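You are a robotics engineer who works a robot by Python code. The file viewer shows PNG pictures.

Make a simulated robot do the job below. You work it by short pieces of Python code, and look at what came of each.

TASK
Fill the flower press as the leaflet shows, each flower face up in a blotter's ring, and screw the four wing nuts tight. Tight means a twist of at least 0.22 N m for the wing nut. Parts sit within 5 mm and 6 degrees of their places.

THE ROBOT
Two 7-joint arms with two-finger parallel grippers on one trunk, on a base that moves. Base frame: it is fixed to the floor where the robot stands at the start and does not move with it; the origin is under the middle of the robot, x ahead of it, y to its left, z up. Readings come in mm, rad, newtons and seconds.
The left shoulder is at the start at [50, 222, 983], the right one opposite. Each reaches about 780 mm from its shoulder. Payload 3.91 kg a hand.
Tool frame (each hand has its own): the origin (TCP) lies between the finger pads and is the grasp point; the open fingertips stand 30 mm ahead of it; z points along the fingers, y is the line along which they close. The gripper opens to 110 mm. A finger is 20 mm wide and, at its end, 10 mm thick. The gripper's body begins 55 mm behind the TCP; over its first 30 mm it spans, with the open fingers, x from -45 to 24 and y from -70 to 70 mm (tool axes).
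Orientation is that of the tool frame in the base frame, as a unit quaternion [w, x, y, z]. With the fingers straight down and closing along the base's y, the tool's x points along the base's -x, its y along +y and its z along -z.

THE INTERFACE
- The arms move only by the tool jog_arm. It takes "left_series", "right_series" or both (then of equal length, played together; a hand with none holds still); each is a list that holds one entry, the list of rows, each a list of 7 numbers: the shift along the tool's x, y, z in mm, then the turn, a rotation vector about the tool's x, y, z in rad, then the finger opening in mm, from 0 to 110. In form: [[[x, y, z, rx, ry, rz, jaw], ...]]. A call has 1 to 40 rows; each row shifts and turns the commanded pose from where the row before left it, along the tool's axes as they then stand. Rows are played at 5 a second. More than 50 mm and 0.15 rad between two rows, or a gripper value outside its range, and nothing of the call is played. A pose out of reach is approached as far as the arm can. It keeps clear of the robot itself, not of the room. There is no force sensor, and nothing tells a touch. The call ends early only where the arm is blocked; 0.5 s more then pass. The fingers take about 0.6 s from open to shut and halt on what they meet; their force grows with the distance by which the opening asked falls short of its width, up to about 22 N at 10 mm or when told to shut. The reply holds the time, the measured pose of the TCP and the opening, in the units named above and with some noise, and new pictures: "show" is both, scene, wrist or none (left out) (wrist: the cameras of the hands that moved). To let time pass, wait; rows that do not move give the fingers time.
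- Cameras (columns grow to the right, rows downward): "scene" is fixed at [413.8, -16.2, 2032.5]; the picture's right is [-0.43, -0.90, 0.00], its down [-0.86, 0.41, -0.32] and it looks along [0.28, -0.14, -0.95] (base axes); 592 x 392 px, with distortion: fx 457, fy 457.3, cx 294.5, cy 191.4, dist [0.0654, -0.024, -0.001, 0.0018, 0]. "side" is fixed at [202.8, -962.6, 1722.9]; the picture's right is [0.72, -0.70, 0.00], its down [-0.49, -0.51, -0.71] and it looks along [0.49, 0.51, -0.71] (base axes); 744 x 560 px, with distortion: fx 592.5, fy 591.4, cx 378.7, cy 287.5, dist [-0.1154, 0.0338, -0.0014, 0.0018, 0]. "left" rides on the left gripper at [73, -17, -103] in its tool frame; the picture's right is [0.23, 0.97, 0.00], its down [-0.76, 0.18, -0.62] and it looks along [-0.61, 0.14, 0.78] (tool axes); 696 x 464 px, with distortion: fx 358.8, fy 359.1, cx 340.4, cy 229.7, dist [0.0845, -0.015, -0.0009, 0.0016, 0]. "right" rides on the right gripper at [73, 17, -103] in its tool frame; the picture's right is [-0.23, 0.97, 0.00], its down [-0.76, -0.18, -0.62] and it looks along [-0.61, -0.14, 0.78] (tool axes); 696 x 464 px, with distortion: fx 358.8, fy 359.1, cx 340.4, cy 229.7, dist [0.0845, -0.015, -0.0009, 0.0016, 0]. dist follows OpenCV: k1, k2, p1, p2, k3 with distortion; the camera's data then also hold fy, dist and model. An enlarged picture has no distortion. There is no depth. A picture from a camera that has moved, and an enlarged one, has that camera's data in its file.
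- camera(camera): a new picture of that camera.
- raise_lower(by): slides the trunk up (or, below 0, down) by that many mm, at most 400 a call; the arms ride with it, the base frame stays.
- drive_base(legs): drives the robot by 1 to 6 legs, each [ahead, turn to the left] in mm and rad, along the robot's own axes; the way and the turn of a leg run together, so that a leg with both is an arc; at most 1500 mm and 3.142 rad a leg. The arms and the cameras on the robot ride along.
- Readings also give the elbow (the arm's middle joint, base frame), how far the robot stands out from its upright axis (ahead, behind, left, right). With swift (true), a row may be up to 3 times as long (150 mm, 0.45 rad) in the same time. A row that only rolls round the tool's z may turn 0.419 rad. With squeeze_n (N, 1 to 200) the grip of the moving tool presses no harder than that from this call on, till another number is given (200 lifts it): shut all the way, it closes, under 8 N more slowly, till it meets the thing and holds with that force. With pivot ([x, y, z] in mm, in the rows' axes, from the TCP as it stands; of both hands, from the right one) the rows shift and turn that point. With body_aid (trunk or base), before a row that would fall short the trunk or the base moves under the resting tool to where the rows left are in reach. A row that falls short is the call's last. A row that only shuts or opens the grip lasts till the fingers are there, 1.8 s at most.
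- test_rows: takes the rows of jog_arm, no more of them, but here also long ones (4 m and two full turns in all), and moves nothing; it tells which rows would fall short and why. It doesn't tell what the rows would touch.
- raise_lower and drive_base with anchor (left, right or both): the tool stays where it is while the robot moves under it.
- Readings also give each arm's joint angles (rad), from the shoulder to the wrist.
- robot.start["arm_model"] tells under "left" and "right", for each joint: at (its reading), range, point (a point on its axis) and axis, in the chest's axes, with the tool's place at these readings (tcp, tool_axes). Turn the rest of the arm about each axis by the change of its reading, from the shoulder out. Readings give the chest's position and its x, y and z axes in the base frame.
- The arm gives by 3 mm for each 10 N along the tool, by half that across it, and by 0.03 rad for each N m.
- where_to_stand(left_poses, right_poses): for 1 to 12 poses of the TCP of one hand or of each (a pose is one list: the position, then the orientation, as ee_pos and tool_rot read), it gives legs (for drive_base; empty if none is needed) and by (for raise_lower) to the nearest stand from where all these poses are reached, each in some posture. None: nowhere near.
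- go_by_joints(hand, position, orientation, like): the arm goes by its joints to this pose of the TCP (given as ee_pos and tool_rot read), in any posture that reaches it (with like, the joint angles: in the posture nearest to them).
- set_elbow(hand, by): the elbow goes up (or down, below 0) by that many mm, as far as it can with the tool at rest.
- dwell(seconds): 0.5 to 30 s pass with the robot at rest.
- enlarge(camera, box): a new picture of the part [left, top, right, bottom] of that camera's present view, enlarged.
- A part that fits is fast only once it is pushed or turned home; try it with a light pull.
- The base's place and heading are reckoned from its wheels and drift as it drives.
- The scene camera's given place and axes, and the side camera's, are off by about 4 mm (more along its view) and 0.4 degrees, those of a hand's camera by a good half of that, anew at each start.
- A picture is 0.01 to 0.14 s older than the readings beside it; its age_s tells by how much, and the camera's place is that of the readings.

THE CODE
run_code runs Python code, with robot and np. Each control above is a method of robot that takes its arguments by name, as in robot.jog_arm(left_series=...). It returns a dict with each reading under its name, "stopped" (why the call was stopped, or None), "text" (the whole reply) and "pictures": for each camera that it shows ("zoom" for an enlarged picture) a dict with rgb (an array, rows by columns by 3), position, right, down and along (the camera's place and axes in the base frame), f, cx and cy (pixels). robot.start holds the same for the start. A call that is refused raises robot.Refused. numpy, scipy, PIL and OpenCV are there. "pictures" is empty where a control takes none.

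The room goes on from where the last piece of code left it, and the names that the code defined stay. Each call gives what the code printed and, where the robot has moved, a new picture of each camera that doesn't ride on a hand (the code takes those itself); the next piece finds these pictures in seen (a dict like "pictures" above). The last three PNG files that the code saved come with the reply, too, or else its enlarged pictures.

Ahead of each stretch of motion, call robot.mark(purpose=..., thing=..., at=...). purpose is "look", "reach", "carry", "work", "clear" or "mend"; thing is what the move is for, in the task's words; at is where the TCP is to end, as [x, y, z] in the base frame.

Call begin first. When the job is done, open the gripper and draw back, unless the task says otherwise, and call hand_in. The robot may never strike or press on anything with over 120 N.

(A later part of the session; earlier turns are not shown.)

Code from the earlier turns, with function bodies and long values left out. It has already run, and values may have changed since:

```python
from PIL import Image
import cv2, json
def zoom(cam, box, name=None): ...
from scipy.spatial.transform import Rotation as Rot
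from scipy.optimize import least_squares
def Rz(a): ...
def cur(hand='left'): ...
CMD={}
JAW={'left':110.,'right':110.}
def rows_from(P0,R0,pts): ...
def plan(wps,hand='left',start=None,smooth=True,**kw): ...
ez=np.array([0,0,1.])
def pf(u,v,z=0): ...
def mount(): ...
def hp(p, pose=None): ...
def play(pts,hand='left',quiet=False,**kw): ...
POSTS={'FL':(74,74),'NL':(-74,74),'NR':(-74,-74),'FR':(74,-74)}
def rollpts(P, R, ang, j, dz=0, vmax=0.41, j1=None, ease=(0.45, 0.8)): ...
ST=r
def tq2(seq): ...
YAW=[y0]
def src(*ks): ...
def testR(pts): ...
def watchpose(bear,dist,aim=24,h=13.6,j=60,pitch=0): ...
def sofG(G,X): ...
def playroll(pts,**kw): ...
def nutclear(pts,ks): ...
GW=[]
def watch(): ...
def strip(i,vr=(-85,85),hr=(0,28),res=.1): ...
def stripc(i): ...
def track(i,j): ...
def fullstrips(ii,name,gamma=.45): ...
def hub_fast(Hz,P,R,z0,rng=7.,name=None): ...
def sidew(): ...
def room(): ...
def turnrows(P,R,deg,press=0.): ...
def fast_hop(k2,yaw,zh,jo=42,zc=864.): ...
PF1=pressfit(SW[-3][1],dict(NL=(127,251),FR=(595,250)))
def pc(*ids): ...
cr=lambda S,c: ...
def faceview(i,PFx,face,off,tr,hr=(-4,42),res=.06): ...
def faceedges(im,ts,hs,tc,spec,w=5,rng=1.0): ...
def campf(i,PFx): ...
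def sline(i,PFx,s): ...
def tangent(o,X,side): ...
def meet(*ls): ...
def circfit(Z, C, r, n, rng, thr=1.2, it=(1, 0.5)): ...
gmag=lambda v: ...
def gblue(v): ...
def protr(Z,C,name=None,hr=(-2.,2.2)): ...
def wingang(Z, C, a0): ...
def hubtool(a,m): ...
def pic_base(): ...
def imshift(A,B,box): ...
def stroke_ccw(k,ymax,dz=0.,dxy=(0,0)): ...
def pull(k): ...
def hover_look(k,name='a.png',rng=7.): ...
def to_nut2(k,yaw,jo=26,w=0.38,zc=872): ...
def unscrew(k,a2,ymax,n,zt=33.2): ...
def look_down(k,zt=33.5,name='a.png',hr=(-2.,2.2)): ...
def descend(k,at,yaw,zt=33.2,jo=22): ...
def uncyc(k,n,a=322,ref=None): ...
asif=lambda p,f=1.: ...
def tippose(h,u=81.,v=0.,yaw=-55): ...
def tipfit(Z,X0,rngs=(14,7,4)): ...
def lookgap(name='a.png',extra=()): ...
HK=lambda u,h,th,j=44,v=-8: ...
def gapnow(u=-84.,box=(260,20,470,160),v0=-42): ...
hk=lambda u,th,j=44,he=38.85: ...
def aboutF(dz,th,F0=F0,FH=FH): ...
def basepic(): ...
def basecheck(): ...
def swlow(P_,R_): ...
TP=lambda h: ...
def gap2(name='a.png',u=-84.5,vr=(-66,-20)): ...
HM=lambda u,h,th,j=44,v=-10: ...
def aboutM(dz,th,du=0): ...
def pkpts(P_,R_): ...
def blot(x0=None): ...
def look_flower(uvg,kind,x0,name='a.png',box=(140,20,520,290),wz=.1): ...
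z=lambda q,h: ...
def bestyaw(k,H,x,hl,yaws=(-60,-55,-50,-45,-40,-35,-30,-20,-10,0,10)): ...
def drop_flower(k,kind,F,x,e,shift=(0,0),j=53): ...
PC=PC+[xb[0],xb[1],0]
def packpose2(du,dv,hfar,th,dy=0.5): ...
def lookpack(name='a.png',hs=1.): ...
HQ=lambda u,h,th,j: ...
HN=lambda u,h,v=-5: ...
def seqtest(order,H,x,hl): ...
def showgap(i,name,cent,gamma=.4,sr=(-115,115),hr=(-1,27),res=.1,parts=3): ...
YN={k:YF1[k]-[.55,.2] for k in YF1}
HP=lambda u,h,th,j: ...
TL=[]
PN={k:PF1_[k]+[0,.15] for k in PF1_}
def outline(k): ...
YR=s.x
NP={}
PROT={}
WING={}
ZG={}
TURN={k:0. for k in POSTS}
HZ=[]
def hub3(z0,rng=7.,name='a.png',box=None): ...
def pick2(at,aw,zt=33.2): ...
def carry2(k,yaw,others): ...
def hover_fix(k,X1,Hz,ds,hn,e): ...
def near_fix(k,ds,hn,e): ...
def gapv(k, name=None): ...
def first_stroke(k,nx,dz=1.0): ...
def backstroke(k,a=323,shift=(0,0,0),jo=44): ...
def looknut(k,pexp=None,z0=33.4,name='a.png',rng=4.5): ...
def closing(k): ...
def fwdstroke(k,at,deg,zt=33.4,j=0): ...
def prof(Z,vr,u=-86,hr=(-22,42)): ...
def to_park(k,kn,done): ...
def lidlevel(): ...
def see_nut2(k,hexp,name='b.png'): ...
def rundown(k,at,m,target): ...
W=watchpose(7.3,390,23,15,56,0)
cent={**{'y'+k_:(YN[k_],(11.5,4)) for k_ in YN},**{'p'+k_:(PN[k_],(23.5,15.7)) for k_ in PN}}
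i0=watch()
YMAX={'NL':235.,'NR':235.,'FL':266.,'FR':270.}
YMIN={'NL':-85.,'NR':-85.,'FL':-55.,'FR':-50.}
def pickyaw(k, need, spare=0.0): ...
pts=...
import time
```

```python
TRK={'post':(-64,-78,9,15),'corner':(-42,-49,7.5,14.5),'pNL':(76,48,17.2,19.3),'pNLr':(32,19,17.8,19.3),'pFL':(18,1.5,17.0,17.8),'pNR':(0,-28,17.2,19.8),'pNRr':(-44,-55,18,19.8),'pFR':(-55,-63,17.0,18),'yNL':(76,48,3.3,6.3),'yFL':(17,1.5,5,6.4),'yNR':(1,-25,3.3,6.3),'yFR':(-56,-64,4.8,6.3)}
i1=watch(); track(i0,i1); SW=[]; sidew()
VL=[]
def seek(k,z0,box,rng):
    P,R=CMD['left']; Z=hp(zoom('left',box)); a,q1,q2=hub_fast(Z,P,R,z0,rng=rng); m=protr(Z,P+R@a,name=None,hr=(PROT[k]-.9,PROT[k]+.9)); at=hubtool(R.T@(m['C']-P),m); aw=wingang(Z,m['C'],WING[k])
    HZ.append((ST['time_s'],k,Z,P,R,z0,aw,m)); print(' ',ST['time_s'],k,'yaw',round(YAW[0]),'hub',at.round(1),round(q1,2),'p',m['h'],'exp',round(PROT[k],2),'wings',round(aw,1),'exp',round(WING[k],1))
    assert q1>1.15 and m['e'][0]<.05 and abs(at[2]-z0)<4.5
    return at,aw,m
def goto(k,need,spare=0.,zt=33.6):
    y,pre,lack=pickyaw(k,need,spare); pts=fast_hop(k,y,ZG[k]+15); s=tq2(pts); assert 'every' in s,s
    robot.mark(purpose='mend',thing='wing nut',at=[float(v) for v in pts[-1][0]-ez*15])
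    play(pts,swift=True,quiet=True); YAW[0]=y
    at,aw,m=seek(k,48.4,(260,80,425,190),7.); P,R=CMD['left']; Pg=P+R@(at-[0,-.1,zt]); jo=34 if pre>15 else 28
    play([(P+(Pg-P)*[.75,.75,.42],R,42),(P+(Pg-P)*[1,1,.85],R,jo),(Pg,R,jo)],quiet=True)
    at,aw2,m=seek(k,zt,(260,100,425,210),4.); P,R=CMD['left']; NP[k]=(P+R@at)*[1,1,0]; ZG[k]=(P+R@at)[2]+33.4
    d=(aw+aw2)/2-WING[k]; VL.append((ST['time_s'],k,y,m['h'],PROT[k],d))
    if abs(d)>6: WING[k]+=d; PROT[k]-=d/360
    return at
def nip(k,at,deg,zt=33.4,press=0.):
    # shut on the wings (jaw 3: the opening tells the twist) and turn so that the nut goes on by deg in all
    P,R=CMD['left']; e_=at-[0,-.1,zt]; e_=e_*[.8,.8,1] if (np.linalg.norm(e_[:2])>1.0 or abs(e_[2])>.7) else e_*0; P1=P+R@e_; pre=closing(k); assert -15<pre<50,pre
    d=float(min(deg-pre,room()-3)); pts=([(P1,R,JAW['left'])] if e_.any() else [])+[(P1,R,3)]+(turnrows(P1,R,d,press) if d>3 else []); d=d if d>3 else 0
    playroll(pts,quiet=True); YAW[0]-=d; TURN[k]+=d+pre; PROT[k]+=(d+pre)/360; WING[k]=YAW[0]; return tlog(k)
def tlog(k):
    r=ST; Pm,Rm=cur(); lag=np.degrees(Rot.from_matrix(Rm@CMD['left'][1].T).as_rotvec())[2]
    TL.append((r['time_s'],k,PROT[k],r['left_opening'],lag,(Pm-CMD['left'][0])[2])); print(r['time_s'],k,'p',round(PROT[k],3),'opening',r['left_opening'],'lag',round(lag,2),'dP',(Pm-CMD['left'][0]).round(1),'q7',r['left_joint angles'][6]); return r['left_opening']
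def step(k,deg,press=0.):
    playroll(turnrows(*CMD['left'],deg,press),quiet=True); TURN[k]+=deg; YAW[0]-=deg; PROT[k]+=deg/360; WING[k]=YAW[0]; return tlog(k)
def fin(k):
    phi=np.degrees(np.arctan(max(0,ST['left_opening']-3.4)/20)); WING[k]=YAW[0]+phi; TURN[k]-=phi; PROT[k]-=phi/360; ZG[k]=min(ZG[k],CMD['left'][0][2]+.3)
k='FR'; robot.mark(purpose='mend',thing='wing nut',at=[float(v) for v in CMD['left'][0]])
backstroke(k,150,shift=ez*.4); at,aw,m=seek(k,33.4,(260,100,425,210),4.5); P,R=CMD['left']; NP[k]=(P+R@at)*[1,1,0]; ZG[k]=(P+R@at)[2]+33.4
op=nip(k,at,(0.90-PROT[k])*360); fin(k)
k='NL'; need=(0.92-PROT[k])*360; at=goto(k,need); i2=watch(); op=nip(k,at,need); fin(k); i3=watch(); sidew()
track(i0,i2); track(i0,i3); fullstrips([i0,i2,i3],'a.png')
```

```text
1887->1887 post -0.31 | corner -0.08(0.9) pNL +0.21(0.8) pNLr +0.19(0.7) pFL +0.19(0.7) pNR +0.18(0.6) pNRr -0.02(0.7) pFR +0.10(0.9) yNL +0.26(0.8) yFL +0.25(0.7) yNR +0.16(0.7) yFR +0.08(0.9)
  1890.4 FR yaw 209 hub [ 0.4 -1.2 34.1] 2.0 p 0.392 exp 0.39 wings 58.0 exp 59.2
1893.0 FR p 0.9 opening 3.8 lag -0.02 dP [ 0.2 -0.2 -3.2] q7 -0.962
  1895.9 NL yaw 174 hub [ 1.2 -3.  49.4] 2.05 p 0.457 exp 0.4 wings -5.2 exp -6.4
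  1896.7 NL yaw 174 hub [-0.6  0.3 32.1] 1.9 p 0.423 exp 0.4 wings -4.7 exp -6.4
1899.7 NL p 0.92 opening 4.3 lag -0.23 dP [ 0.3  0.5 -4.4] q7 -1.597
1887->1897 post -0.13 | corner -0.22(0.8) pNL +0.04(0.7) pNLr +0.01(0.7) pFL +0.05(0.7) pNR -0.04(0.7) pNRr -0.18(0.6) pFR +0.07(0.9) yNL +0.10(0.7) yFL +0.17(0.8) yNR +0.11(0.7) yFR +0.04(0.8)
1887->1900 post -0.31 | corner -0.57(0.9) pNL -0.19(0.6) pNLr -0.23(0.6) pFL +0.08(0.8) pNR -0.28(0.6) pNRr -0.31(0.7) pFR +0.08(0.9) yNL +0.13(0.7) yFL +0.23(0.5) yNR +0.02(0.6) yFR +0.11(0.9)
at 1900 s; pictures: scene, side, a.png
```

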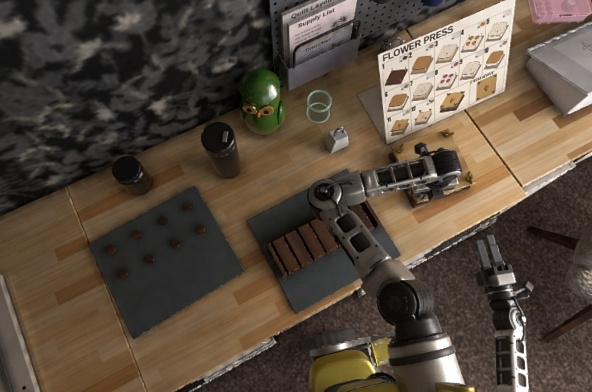

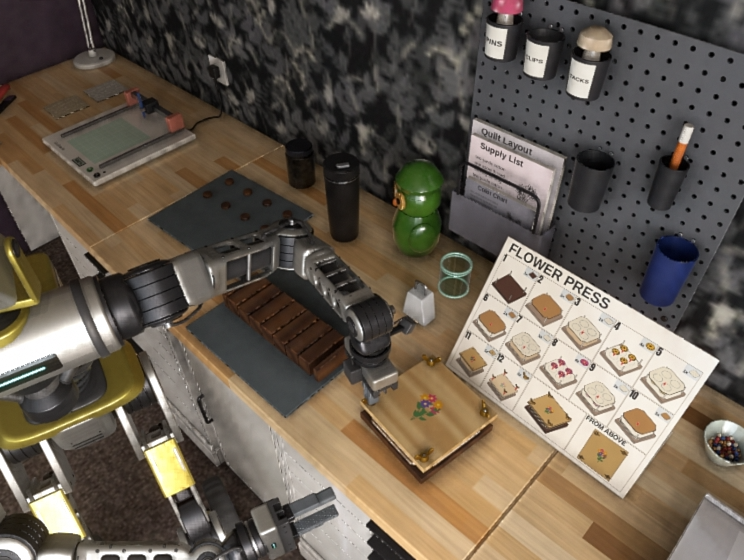

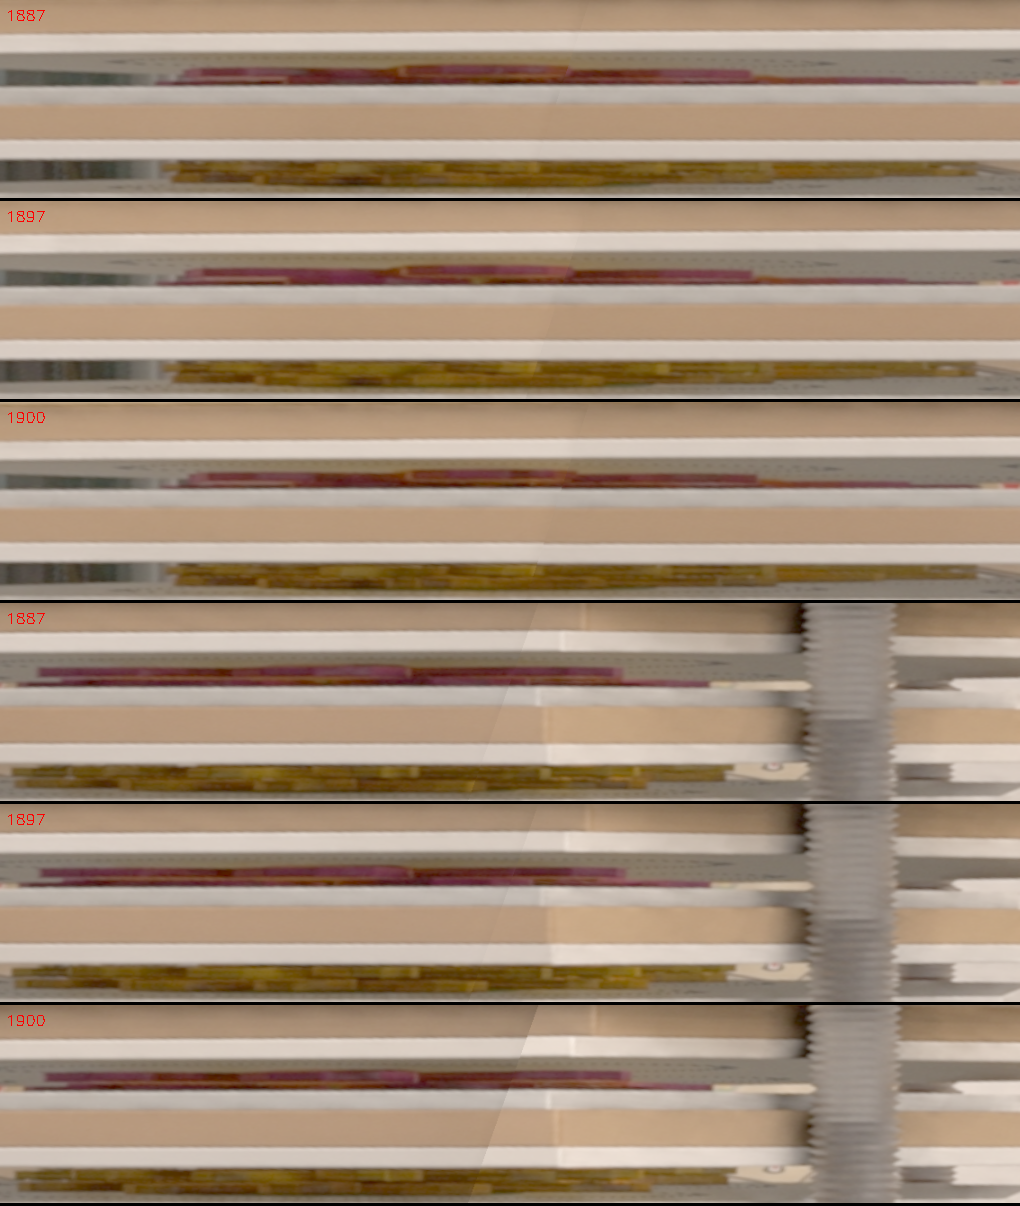

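```python
i4=watch()
k='NR'; need=(1.10-PROT[k])*360; at=goto(k,need); op=nip(k,at,need); fin(k); i5=watch()
k='FL'; need=(1.0-PROT[k])*360; at=goto(k,need); op=nip(k,at,need); fin(k); i6=watch(); sidew()
for i_ in(i4,i5,i6): track(i0,i_)
fullstrips([i0,i4,i6],'a.png'); print(PROT,WING)
```

```text
1906.8 NR yaw 164 hub [ 2.1  0.2 47. ] 2.03 p 0.493 exp 0.42 wings -16.0 exp -16.5
  1907.8 NR yaw 164 hub [-0.5 -0.7 34. ] 2.0 p 0.475 exp 0.42 wings -15.8 exp -16.5
1911.1 NR p 1.1 opening 3.3 lag -0.29 dP [-0.5  0.4 -2.7] q7 -2.738
  1915.7 FL yaw 266 hub [ 2.5 -0.4 46. ] 2.01 p 0.271 exp 0.2 wings -58.4 exp -57.1
  1916.8 FL yaw 266 hub [-0.6  0.6 34.3] 1.97 p 0.236 exp 0.2 wings -58.8 exp -57.1
1920.2 FL p 1.0 opening 4.5 lag 0.01 dP [ 0.5 -0.5 -4.4] q7 -1.56
1887->1900 post -0.57 | corner -1.10(0.8) pNL -0.39(0.5) pNLr -0.35(0.8) pFL +0.41(0.8) pNR -0.43(0.6) pNRr -0.50(0.8) pFR +0.42(0.9) yNL +0.24(0.7) yFL -2.19(0.4) yNR +0.03(0.7) yFR +0.24(0.9)
1887->1911 post -0.14 | corner -1.58(0.8) pNL -0.88(0.5) pNLr -0.83(0.8) pFL +0.11(0.7) pNR -0.74(0.6) pNRr -0.67(0.6) pFR +0.36(0.9) yNL +0.00(0.8) yFL +0.29(0.4) yNR -0.27(0.7) yFR -0.02(0.9)
1887->1920 post -0.11 | corner -2.66(0.8) pNL -1.62(0.6) pNLr -1.57(0.6) pFL +0.46(0.5) pNR -1.16(0.6) pNRr -1.06(0.7) pFR +0.69(0.8) yNL -0.02(0.7) yFL +0.65(0.4) yNR -0.37(0.7) yFR +0.08(0.9)
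{'FL': np.float64(0.9912552886123257), 'NR': np.float64(1.1), 'NL': np.float64(0.9128428560270311), 'FR': np.float64(0.8968173254495136)} {'FL': np.float64(18.067899991207323), 'NR': np.float64(-81.27212859939095), 'NL': np.float64(-12.82362377710068), 'FR': np.float64(56.71538708823073)}
at 1920 s; pictures: scene, side, a.png
```

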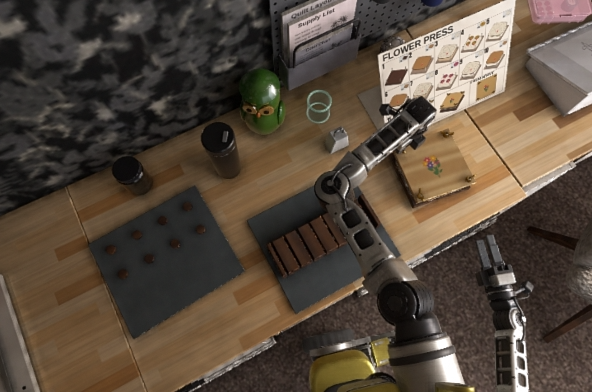

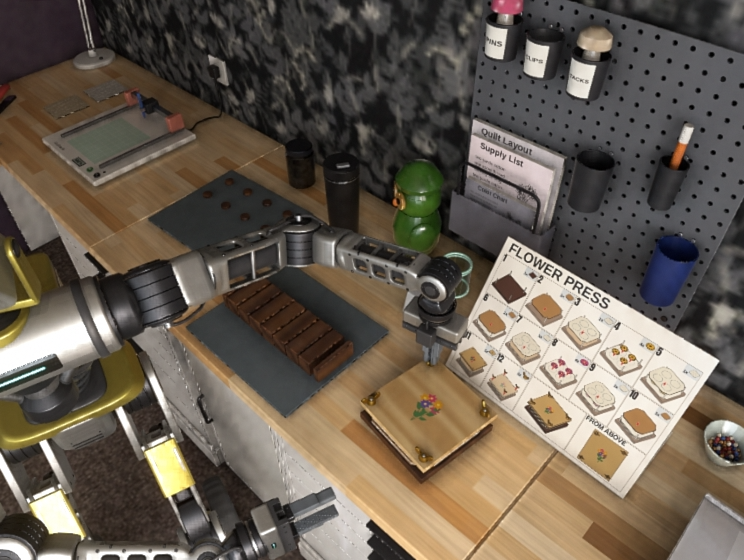

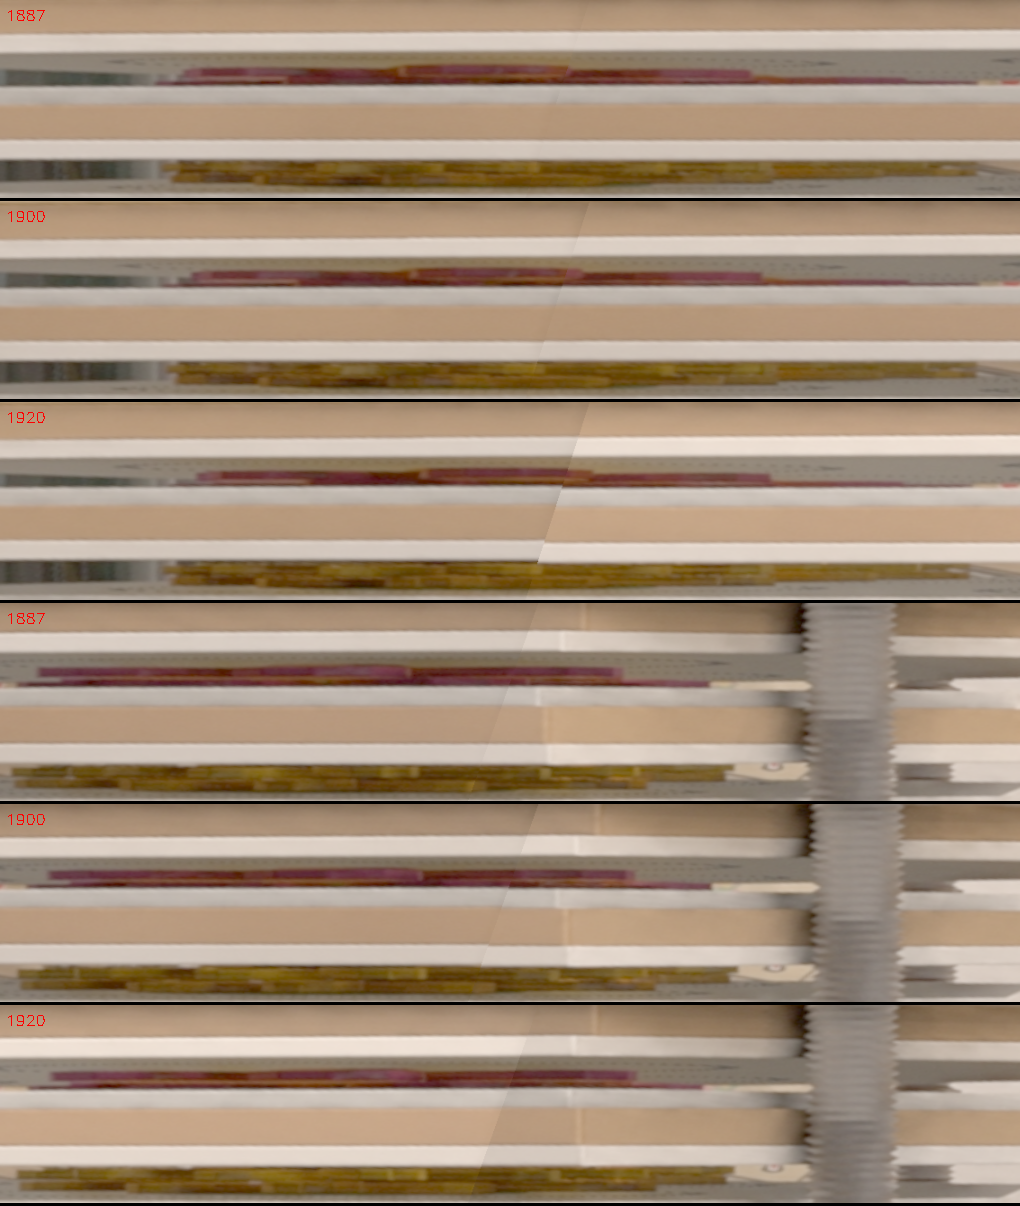

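```python
print([(i,round(g[0]),g[2][0].round(0).tolist()) for i,g in enumerate(GW)])
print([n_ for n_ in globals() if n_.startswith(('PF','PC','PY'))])
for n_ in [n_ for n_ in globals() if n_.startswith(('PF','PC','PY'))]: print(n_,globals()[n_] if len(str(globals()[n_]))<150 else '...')
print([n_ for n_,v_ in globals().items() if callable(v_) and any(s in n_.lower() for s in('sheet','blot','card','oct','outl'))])
```

```text
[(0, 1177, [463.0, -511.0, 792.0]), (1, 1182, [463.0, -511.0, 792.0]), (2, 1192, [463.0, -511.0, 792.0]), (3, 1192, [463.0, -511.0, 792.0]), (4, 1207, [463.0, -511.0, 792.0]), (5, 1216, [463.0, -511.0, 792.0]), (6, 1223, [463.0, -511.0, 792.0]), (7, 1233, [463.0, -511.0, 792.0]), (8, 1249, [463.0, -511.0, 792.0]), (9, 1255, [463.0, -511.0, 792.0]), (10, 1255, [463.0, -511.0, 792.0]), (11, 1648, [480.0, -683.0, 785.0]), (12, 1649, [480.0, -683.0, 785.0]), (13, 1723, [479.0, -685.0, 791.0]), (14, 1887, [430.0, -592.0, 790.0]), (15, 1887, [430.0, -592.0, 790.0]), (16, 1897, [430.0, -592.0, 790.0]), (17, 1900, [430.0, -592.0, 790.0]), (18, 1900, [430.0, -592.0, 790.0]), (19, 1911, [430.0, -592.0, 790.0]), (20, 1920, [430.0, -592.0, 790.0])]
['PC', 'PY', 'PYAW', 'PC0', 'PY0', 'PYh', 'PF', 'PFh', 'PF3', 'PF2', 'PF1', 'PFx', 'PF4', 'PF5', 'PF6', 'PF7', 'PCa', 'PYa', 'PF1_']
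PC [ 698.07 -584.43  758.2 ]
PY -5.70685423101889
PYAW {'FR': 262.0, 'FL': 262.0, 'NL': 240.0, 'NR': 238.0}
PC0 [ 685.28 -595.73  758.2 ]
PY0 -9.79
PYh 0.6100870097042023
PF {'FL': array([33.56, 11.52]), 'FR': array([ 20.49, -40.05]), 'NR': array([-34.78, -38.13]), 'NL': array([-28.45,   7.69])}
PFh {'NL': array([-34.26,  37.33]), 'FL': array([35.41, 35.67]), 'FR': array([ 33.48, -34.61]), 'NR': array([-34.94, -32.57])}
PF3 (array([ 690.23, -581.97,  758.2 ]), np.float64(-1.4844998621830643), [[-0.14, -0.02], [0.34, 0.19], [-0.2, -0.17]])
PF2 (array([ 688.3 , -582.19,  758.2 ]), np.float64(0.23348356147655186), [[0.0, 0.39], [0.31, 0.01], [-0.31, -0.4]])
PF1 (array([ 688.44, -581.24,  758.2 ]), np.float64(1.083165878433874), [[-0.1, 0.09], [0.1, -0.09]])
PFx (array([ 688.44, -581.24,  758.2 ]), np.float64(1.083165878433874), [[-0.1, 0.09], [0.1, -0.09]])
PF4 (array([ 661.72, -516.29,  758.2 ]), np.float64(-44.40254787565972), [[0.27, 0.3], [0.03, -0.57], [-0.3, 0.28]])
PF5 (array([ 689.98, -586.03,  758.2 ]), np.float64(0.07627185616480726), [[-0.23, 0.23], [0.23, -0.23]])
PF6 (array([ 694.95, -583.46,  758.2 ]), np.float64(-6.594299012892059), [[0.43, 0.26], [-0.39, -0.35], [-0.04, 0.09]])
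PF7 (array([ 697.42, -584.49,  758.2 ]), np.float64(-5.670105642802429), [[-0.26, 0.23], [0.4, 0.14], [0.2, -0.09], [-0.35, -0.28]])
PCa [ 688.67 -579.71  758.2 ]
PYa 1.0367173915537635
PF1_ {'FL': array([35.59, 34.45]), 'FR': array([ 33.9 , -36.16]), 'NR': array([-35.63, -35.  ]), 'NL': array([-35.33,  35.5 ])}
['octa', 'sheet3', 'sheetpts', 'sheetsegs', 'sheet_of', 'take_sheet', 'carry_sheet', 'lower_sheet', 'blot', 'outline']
at 1920 s; pictures: none, as the robot has not moved
```

```python
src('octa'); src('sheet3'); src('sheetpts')
_PC,_YR=PC.copy(),YR.copy(); PC=PF1[0].copy(); YR=np.zeros(6)
OS={i:strip(i,(-85,85),(0,30),res=.075) for i in range(10)}
PC,YR=_PC,_YR
def shows(Gs,name,gamma=.45,sr=(85,-5)):
    out=[]
    for G in Gs:
        c=(G['s']<=sr[0])&(G['s']>=sr[1]); im=np.clip(255*(G['im'][:,c]/255.)**gamma,0,255).astype(np.uint8); im=np.ascontiguousarray(cv2.resize(im,None,fx=.9,fy=.35,interpolation=cv2.INTER_AREA))
        cv2.putText(im,str(round(G['t'])),(5,20),0,.5,(255,0,0),1); out+=[im,np.zeros((2,im.shape[1],3),np.uint8)]
    Image.fromarray(np.vstack(out)).save(name)
shows([OS[i] for i in (0,1,2,4,5,6,7,8,9)],'a.png'); shows([OS[i] for i in (0,1,2,4,5,6,7,8,9)],'b.png',sr=(5,-85))
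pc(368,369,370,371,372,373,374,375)
```

```text
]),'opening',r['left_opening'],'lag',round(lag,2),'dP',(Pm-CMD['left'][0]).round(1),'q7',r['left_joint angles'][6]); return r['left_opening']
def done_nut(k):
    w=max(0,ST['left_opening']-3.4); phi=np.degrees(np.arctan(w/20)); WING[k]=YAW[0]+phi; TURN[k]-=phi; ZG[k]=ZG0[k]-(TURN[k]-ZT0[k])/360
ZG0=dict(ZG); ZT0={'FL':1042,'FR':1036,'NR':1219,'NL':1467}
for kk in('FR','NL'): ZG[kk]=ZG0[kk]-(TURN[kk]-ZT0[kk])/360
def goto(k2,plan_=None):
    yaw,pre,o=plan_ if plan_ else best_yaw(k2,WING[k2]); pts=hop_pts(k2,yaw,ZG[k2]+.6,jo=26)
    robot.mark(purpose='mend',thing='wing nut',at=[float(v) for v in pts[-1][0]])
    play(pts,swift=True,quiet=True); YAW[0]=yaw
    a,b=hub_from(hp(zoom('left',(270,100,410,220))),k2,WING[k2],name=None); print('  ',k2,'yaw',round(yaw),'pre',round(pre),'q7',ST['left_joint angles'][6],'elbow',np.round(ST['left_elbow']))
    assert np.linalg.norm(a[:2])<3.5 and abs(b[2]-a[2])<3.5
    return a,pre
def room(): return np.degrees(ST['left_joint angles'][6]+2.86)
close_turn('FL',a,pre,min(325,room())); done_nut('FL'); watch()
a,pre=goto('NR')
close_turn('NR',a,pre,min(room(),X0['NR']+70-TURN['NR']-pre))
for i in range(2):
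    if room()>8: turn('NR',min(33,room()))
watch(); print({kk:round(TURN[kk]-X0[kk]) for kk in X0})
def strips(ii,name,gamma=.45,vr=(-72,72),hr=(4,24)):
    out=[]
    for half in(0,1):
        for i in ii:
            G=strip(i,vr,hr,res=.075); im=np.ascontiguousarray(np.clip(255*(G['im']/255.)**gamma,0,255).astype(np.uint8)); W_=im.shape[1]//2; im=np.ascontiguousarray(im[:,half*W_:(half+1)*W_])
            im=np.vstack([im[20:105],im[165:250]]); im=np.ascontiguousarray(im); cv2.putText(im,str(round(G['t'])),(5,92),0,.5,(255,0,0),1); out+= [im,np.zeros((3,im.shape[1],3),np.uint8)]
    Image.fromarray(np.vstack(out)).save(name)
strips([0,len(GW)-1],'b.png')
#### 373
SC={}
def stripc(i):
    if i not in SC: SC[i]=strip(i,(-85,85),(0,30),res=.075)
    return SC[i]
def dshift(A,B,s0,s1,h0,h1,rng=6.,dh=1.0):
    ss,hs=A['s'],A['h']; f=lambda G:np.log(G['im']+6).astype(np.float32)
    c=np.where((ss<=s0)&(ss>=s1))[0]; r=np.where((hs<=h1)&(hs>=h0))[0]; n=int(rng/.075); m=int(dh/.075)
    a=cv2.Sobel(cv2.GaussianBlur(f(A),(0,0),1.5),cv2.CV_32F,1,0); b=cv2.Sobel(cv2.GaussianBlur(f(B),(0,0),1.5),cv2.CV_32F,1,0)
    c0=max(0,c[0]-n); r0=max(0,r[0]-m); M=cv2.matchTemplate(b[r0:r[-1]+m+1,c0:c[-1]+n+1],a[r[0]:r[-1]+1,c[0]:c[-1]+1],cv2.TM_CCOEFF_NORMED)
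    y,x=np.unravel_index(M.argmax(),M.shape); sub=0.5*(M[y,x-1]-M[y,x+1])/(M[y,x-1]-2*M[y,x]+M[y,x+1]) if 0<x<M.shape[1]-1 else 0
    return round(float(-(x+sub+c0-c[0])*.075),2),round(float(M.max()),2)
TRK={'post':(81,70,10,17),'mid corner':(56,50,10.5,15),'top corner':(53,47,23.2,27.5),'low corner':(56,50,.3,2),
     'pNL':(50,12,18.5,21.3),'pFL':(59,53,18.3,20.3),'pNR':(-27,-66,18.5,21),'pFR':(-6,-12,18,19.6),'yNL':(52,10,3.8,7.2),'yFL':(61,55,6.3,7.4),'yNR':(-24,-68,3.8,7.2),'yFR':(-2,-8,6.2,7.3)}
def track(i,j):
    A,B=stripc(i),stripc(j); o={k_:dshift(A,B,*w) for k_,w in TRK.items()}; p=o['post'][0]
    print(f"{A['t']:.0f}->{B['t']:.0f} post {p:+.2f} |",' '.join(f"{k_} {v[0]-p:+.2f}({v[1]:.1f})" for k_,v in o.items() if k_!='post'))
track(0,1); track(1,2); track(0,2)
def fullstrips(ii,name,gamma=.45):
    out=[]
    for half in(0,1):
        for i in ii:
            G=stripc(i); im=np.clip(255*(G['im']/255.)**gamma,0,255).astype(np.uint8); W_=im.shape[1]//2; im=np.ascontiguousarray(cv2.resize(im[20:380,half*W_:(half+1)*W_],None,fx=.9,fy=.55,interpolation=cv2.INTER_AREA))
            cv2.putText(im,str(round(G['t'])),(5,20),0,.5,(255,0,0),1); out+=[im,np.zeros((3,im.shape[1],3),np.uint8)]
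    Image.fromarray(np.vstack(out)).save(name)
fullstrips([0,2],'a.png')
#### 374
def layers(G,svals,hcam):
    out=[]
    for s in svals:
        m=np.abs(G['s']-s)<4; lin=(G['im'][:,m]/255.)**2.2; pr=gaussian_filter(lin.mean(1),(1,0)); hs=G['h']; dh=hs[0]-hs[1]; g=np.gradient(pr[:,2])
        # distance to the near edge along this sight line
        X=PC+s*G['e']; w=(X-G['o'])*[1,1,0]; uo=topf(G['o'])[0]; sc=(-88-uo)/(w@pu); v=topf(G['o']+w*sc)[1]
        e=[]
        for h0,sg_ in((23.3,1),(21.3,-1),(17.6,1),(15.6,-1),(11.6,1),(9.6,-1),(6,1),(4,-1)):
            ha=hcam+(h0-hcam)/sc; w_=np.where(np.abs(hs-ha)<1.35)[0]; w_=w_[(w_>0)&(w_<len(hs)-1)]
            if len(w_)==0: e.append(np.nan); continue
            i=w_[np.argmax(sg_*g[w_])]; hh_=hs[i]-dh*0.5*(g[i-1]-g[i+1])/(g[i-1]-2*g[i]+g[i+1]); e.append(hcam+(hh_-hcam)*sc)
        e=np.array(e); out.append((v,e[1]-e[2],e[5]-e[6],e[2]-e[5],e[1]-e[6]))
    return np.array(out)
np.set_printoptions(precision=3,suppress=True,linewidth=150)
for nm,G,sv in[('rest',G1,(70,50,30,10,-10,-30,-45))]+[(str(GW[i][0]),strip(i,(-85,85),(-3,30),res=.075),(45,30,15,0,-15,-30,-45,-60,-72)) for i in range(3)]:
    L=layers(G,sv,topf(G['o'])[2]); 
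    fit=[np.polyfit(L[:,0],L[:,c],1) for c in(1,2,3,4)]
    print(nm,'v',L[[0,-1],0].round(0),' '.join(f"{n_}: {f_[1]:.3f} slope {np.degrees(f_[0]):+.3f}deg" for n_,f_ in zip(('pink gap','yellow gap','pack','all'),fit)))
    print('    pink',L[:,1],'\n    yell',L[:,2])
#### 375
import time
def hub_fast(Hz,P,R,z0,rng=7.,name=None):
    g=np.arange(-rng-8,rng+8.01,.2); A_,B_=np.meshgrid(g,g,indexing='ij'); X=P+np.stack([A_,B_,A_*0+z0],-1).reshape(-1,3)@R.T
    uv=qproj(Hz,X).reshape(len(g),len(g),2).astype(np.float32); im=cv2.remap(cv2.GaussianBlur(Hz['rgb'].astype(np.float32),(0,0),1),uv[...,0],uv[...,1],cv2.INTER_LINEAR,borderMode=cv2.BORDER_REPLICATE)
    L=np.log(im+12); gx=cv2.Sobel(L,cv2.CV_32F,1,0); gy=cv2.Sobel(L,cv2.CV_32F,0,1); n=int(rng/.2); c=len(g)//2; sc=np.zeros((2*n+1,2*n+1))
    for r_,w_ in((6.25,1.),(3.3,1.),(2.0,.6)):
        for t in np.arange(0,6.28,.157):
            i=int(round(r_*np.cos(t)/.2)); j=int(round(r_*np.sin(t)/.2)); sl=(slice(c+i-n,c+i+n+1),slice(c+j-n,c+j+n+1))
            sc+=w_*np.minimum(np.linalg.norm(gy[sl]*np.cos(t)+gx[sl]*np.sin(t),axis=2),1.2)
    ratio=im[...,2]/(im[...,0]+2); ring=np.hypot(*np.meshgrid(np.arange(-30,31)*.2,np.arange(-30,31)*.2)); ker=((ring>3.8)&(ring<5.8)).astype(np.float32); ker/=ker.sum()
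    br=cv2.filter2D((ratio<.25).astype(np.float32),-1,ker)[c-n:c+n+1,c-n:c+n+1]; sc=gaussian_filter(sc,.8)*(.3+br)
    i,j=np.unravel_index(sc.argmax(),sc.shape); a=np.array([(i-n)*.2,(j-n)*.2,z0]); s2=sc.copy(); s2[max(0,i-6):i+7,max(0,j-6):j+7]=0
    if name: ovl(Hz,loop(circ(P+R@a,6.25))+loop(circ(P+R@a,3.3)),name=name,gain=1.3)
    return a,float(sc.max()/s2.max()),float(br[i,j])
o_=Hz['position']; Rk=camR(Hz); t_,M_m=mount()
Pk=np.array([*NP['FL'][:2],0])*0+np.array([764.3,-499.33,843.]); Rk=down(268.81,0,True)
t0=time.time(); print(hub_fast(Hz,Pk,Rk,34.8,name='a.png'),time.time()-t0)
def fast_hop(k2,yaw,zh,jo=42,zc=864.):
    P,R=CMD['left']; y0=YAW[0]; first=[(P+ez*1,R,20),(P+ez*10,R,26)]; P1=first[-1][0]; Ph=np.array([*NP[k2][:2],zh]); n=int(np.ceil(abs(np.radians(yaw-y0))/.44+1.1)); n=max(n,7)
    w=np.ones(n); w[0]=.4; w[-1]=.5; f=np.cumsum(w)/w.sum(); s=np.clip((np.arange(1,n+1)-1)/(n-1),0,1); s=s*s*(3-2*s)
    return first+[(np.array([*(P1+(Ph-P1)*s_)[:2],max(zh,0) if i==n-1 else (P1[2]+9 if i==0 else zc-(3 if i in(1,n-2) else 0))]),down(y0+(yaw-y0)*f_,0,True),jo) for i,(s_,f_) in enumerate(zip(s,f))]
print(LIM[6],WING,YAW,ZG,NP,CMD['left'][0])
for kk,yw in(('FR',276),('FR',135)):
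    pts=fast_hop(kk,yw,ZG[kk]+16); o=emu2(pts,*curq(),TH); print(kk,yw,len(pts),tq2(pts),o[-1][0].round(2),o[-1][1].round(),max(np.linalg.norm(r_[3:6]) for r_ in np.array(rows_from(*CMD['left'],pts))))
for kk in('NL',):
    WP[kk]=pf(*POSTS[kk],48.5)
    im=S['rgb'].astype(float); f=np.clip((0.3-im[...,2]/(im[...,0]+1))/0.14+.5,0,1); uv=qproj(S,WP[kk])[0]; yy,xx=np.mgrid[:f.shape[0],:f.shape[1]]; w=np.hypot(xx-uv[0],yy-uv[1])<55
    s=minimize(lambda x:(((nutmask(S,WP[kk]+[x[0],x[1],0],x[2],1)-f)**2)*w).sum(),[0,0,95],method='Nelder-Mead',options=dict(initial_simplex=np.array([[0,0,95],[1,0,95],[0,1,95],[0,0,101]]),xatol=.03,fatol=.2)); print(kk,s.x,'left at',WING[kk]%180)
at 1920 s; pictures: a.png, b.png
```

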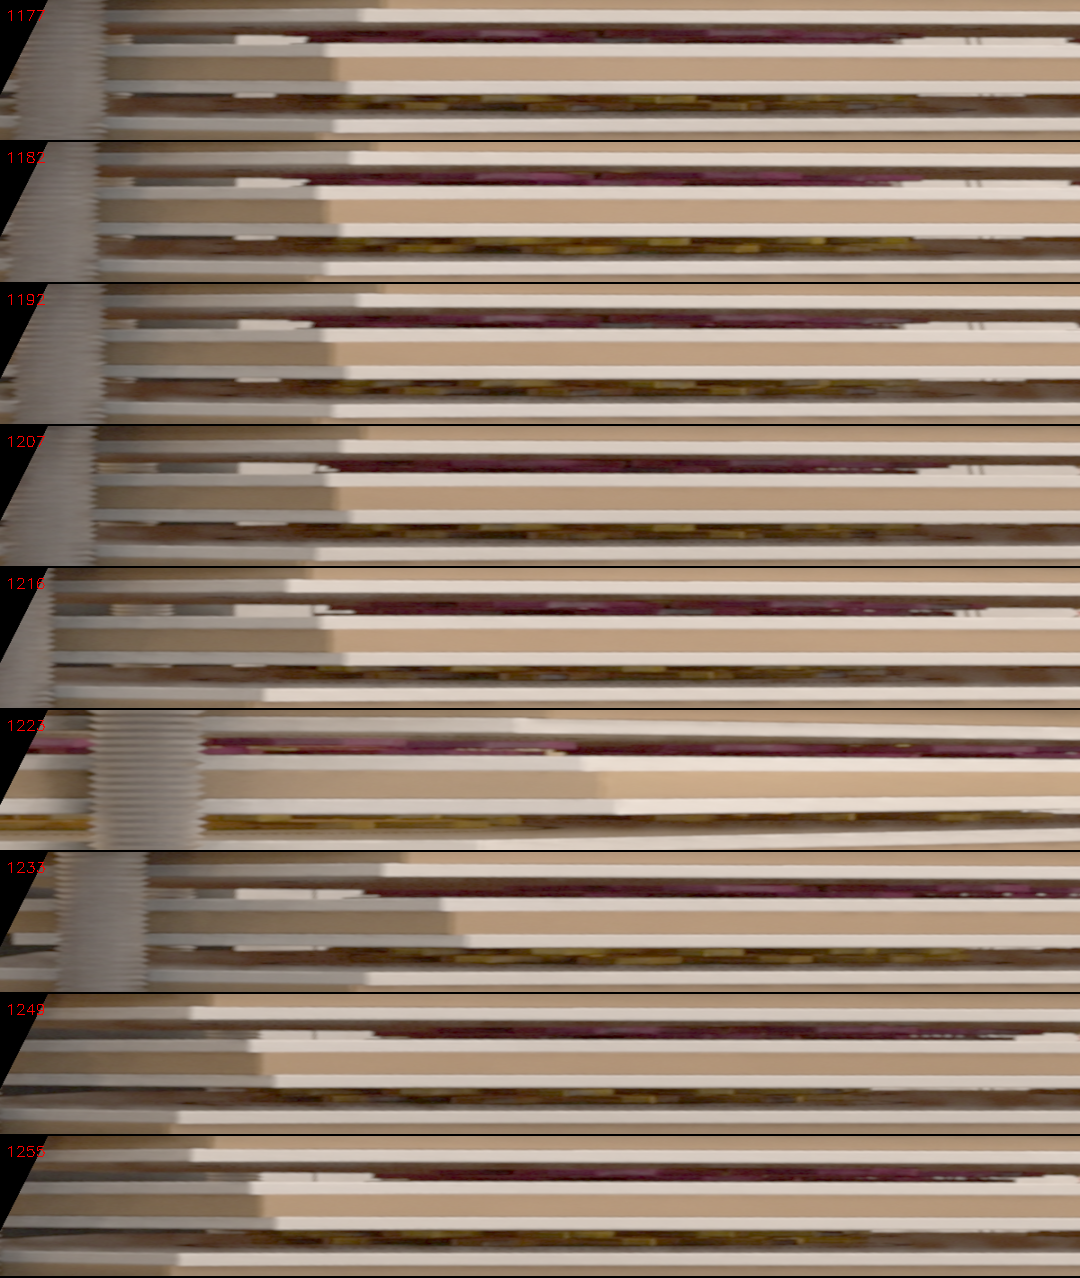

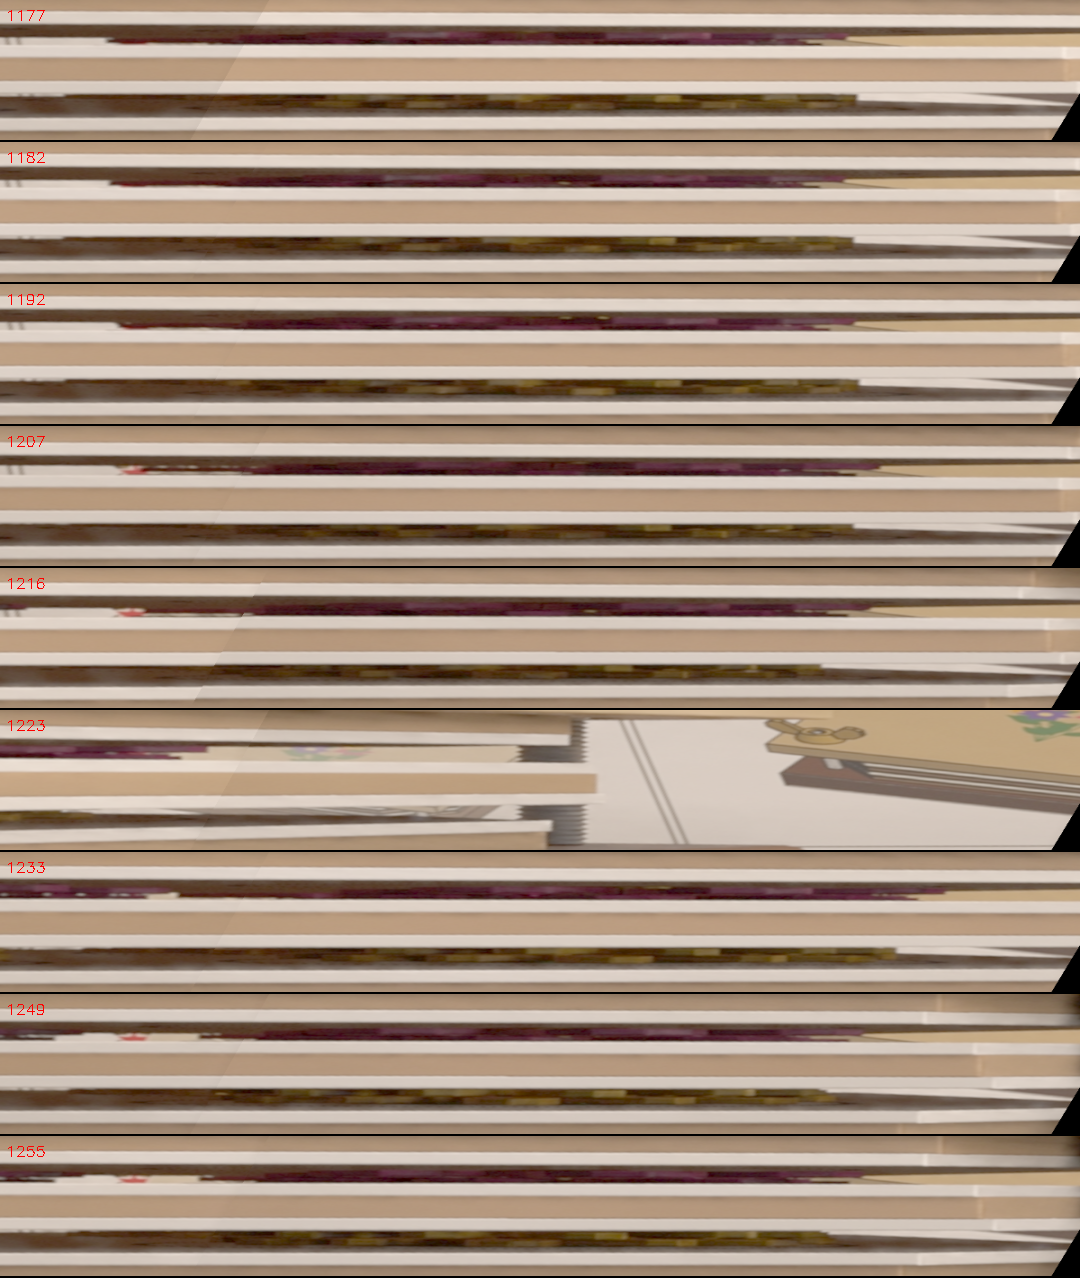

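```python
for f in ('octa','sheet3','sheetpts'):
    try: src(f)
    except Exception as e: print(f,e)
def big(ii,name,sr,gamma=.6):
    out=[]
    for i in ii:
        G=strip(i,sr,(-4,33),res=.1); im=np.ascontiguousarray(np.clip(255*(G['im']/255.)**gamma,0,255).astype(np.uint8))
        for s in range(int(sr[0]/5)*5,int(sr[1]),5): c=int((G['s'][0]-s)/.1); cv2.line(im,(c,0),(c,12),(0,0,255),1); cv2.putText(im,str(s),(c-8,24),0,.35,(0,0,255),1)
        out.append(im)
    return np.vstack(out)
Image.fromarray(np.hstack([big([14,20],None,(75,112)),big([14,20],None,(-98,-35))])).save('a.png')
```

```text
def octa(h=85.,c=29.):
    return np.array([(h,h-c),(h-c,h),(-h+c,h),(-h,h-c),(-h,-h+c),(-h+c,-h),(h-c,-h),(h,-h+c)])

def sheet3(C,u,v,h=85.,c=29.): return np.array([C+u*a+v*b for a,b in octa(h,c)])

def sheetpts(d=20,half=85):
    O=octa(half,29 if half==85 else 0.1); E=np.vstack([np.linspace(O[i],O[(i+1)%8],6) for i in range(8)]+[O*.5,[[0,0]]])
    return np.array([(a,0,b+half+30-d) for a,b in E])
at 1920 s; pictures: a.png
```

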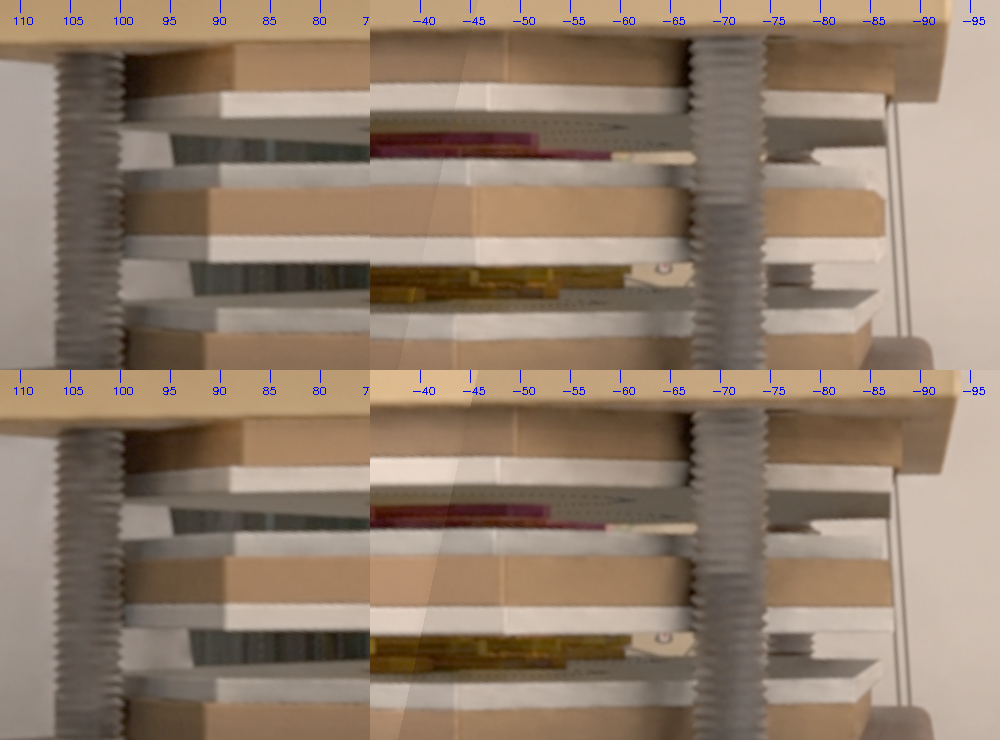

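```python
G=stripc(20); CN=np.array([(-85,56),(-85,-56),(-56,-85.)])
off=lambda s:np.interp(s,[-71,103],[-70.8-sofG(G,pf(-74,-74,0)),103.2-sofG(G,pf(-74,74,0))])
def sof(x,uv): 
    q=(Rz(x[2])[:2,:2]@np.array(uv,float))+x[:2]; s=sofG(G,pf(q[0],q[1],0)); return s+off(s)
print('nominal',[round(sof(np.zeros(3),c),1) for c in CN])
for nm,obs in (('low',(91.3,-43.5,-85.5)),('mid0',(91,-45.3,-86.3)),('mid1',(89.5,-48,-87)),('topb0',(90,-47,-86.5)),('topb1',(88.8,-47.7,-87)),('topc0',(88.5,-48.5,-87.3)),('topc1',(87.7,-49.5,-88))):
    s=least_squares(lambda x:np.r_[(np.array([sof(x,c) for c in CN])-obs)/.3,x/[2,3,3]],np.zeros(3)); print(nm,s.x.round(2),(s.fun[:3]*.3).round(2))
for nm,x in (('rot1',[0,0,1.]),('du',[1.,0,0]),('dv',[0,1.,0])): print(nm,[round(sof(np.array(x),c)-sof(np.zeros(3),c),2) for c in list(CN)+[(-35,35),(-35,-35),(35,35),(35,-35)]])
```

```text
nominal [np.float64(89.6), np.float64(-46.2), np.float64(-85.5)]
low [-3.   -2.56 -2.63] [-0.1  -0.09  0.2 ]
mid0 [-3.49 -1.88 -1.36] [-0.13 -0.05  0.18]
mid1 [-2.17 -0.5   0.68] [-0.09  0.01  0.07]
topb0 [-2.19 -0.64  0.12] [-0.09 -0.    0.09]
topb1 [-0.94 -1.07  0.1 ] [-0.04 -0.01  0.05]
topc0 [-0.96 -0.76  0.68] [-0.04  0.    0.04]
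topc1 [-0.72 -1.04  0.97] [-0.03  0.    0.03]
rot1 [np.float64(-1.16), np.float64(-2.07), np.float64(-1.22), np.float64(-0.41), np.float64(-0.77), np.float64(0.68), np.float64(0.5)]
du [np.float64(-0.53), np.float64(-0.14), np.float64(-0.01), np.float64(-0.35), np.float64(-0.16), np.float64(-0.25), np.float64(-0.11)]
dv [np.float64(1.12), np.float64(1.31), np.float64(1.26), np.float64(1.01), np.float64(1.1), np.float64(0.86), np.float64(0.93)]
at 1920 s; pictures: none, as the robot has not moved
```

```python
def qvisit(k,target,spare,press=1.5,zt=33.7):
    need=(target-PROT[k])*360; y,pre,lack=pickyaw(k,max(need,0),spare); pts=fast_hop(k,y,ZG[k]+15)
    robot.mark(purpose='mend',thing='wing nut',at=[float(v) for v in pts[-1][0]-ez*15])
    play(pts,swift=True,quiet=True); YAW[0]=y
    at,aw,m=seek(k,48.4,(260,80,425,190),7.); P,R=CMD['left']; t_,_=mount(); z=48.4+.55*np.clip(at[2]-48.4,-2.5,2.5); at=t_+(at-t_)*(z-t_[2])/(at[2]-t_[2]); NP[k]=(P+R@at)*[1,1,0]
    Pg=P+R@(at-[-.3,-.1,zt]); d=aw-WING[k]; VL.append((ST['time_s'],k,y,m['h'],PROT[k],d))
    if abs(d)>5: WING[k]+=d; PROT[k]-=d/360; need+=d
    pre=closing(k); assert -18<pre<50,pre
    jo=34 if abs(pre)>15 else 26; dg=float(min(need-pre,room()-3)); dg=dg if dg>3 else 0.
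    pts=[(P+(Pg-P)*[.75,.75,.42],R,42),(P+(Pg-P)*[1,1,.87],R,jo),(Pg,R,jo),(Pg,R,3)]+(turnrows(Pg,R,dg,press if dg<110 else 0) if dg else [])
    playroll(pts,quiet=True); YAW[0]-=dg; TURN[k]+=dg+pre; PROT[k]+=(dg+pre)/360; WING[k]=YAW[0]; return tlog(k)
def step1(k,deg):
    P,R=CMD['left']; pts=[(P,R@Rz(deg),3)] if deg<=23.9 else [(P,R@Rz(deg/2),3),(P,R@Rz(deg),3)]
    play(pts,quiet=True); TURN[k]+=deg; YAW[0]-=deg; PROT[k]+=deg/360; WING[k]=YAW[0]; return tlog(k)
def climb(k,op,goal,cap,dmax=30.):
    while op<goal and room()>10 and PROT[k]-np.degrees(np.arctan(max(0,op-3.4)/20))/360<cap-.015:
        d=dmax if op<5.0 else float(np.clip((11.2-op)/.24,9,23.5)); op=step1(k,float(min(d,dmax,room()-3)))
    fin(k); return op
OP={}
k='FR'; op=qvisit(k,1.32,0); fin(k); OP[k]=op
k='NL'; op=qvisit(k,1.10,170); OP[k]=climb(k,op,8.6,1.6); i7=watch()
cen=(PROT['FR']+PROT['NL'])/2
k='NR'; op=qvisit(k,cen-.03,50); OP[k]=climb(k,op,5.5,cen+.12,22.)
k='FL'; op=qvisit(k,max(PROT['FL']+.05,2*cen-PROT['NR']-.08),110); OP[k]=climb(k,op,9.0,cen+.35,24.); i8=watch(); sidew()
for i_ in(i6,i7,i8): track(i0,i_)
fullstrips([i0,i7,i8],'a.png'); print({q:round(float(v),2) for q,v in PROT.items()},{q:round(float(v)) for q,v in WING.items()},OP)
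```

```text
1923.8 FR yaw 237 hub [-0.3  2.  46.5] 1.91 p 0.974 exp 0.9 wings 59.4 exp 56.7
1927.2 FR p 1.32 opening 5.0 lag 0.04 dP [ 0.8  0.  -4.5] q7 -0.45
  1929.9 NL yaw 167 hub [-0.6  1.7 48.2] 2.01 p 0.995 exp 0.91 wings -13.2 exp -12.8
1932.7 NL p 1.1 opening 9.1 lag 0.34 dP [ 0.6 -1.5 -3.4] q7 0.421
  1935.7 NR yaw 99 hub [ 2.5 -2.6 47.7] 2.03 p 1.269 exp 1.1 wings -81.1 exp -81.3
1937.7 NR p 1.152 opening 4.2 lag 0.26 dP [ 1.1 -0.  -2.2] q7 0.108
1938.4 NR p 1.213 opening 4.2 lag -0.17 dP [ 1.4 -0.1 -2.3] q7 -0.286
1939.0 NR p 1.274 opening 4.8 lag -0.06 dP [ 2.4 -0.1 -2.2] q7 -0.677
1939.6 NR p 1.335 opening 6.6 lag 0.31 dP [ 1.7  0.4 -3.3] q7 -1.051
  1942.8 FL yaw 198 hub [ 0.2  0.7 48.9] 1.98 p 1.074 exp 0.99 wings 17.1 exp 18.1
1944.9 FL p 1.041 opening 7.1 lag 0.28 dP [-0.4 -0.8 -1.6] q7 1.3
1945.7 FL p 1.089 opening 7.2 lag 0.11 dP [-0.5 -0.6 -1.9] q7 1.007
1946.3 FL p 1.135 opening 8.6 lag 0.22 dP [ 0.3 -0.  -1.9] q7 0.721
1946.9 FL p 1.165 opening 10.9 lag 0.83 dP [ 0.3  0.1 -2.1] q7 0.543
1887->1920 post -0.11 | corner -2.66(0.8) pNL -1.62(0.6) pNLr -1.57(0.6) pFL +0.46(0.5) pNR -1.16(0.6) pNRr -1.06(0.7) pFR +0.69(0.8) yNL -0.02(0.7) yFL +0.65(0.4) yNR -0.37(0.7) yFR +0.08(0.9)
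1887->1933 post +1.14 | corner -4.70(0.8) pNL -5.61(0.3) pNLr -5.40(0.5) pFL -4.62(0.5) pNR -2.27(0.4) pNRr -2.29(0.5) pFR +0.14(0.8) yNL -0.50(0.5) yFL +0.61(0.4) yNR -0.26(0.6) yFR -0.55(0.9)
1887->1947 post +1.21 | corner -5.00(0.8) pNL -5.84(0.3) pNLr -5.59(0.6) pFL -4.78(0.4) pNR -2.55(0.5) pNRr -2.45(0.5) pFR +0.11(0.8) yNL -0.60(0.5) yFL +1.21(0.4) yNR -0.32(0.6) yFR -0.50(0.8)
{'FL': 1.11, 'NR': 1.31, 'NL': 1.06, 'FR': 1.31} {'FL': 156, 'NR': 23, 'NL': 116, 'FR': 89} {'FR': 5.0, 'NL': 9.1, 'NR': 6.6, 'FL': 10.9}
at 1947 s; pictures: scene, side, a.png
```

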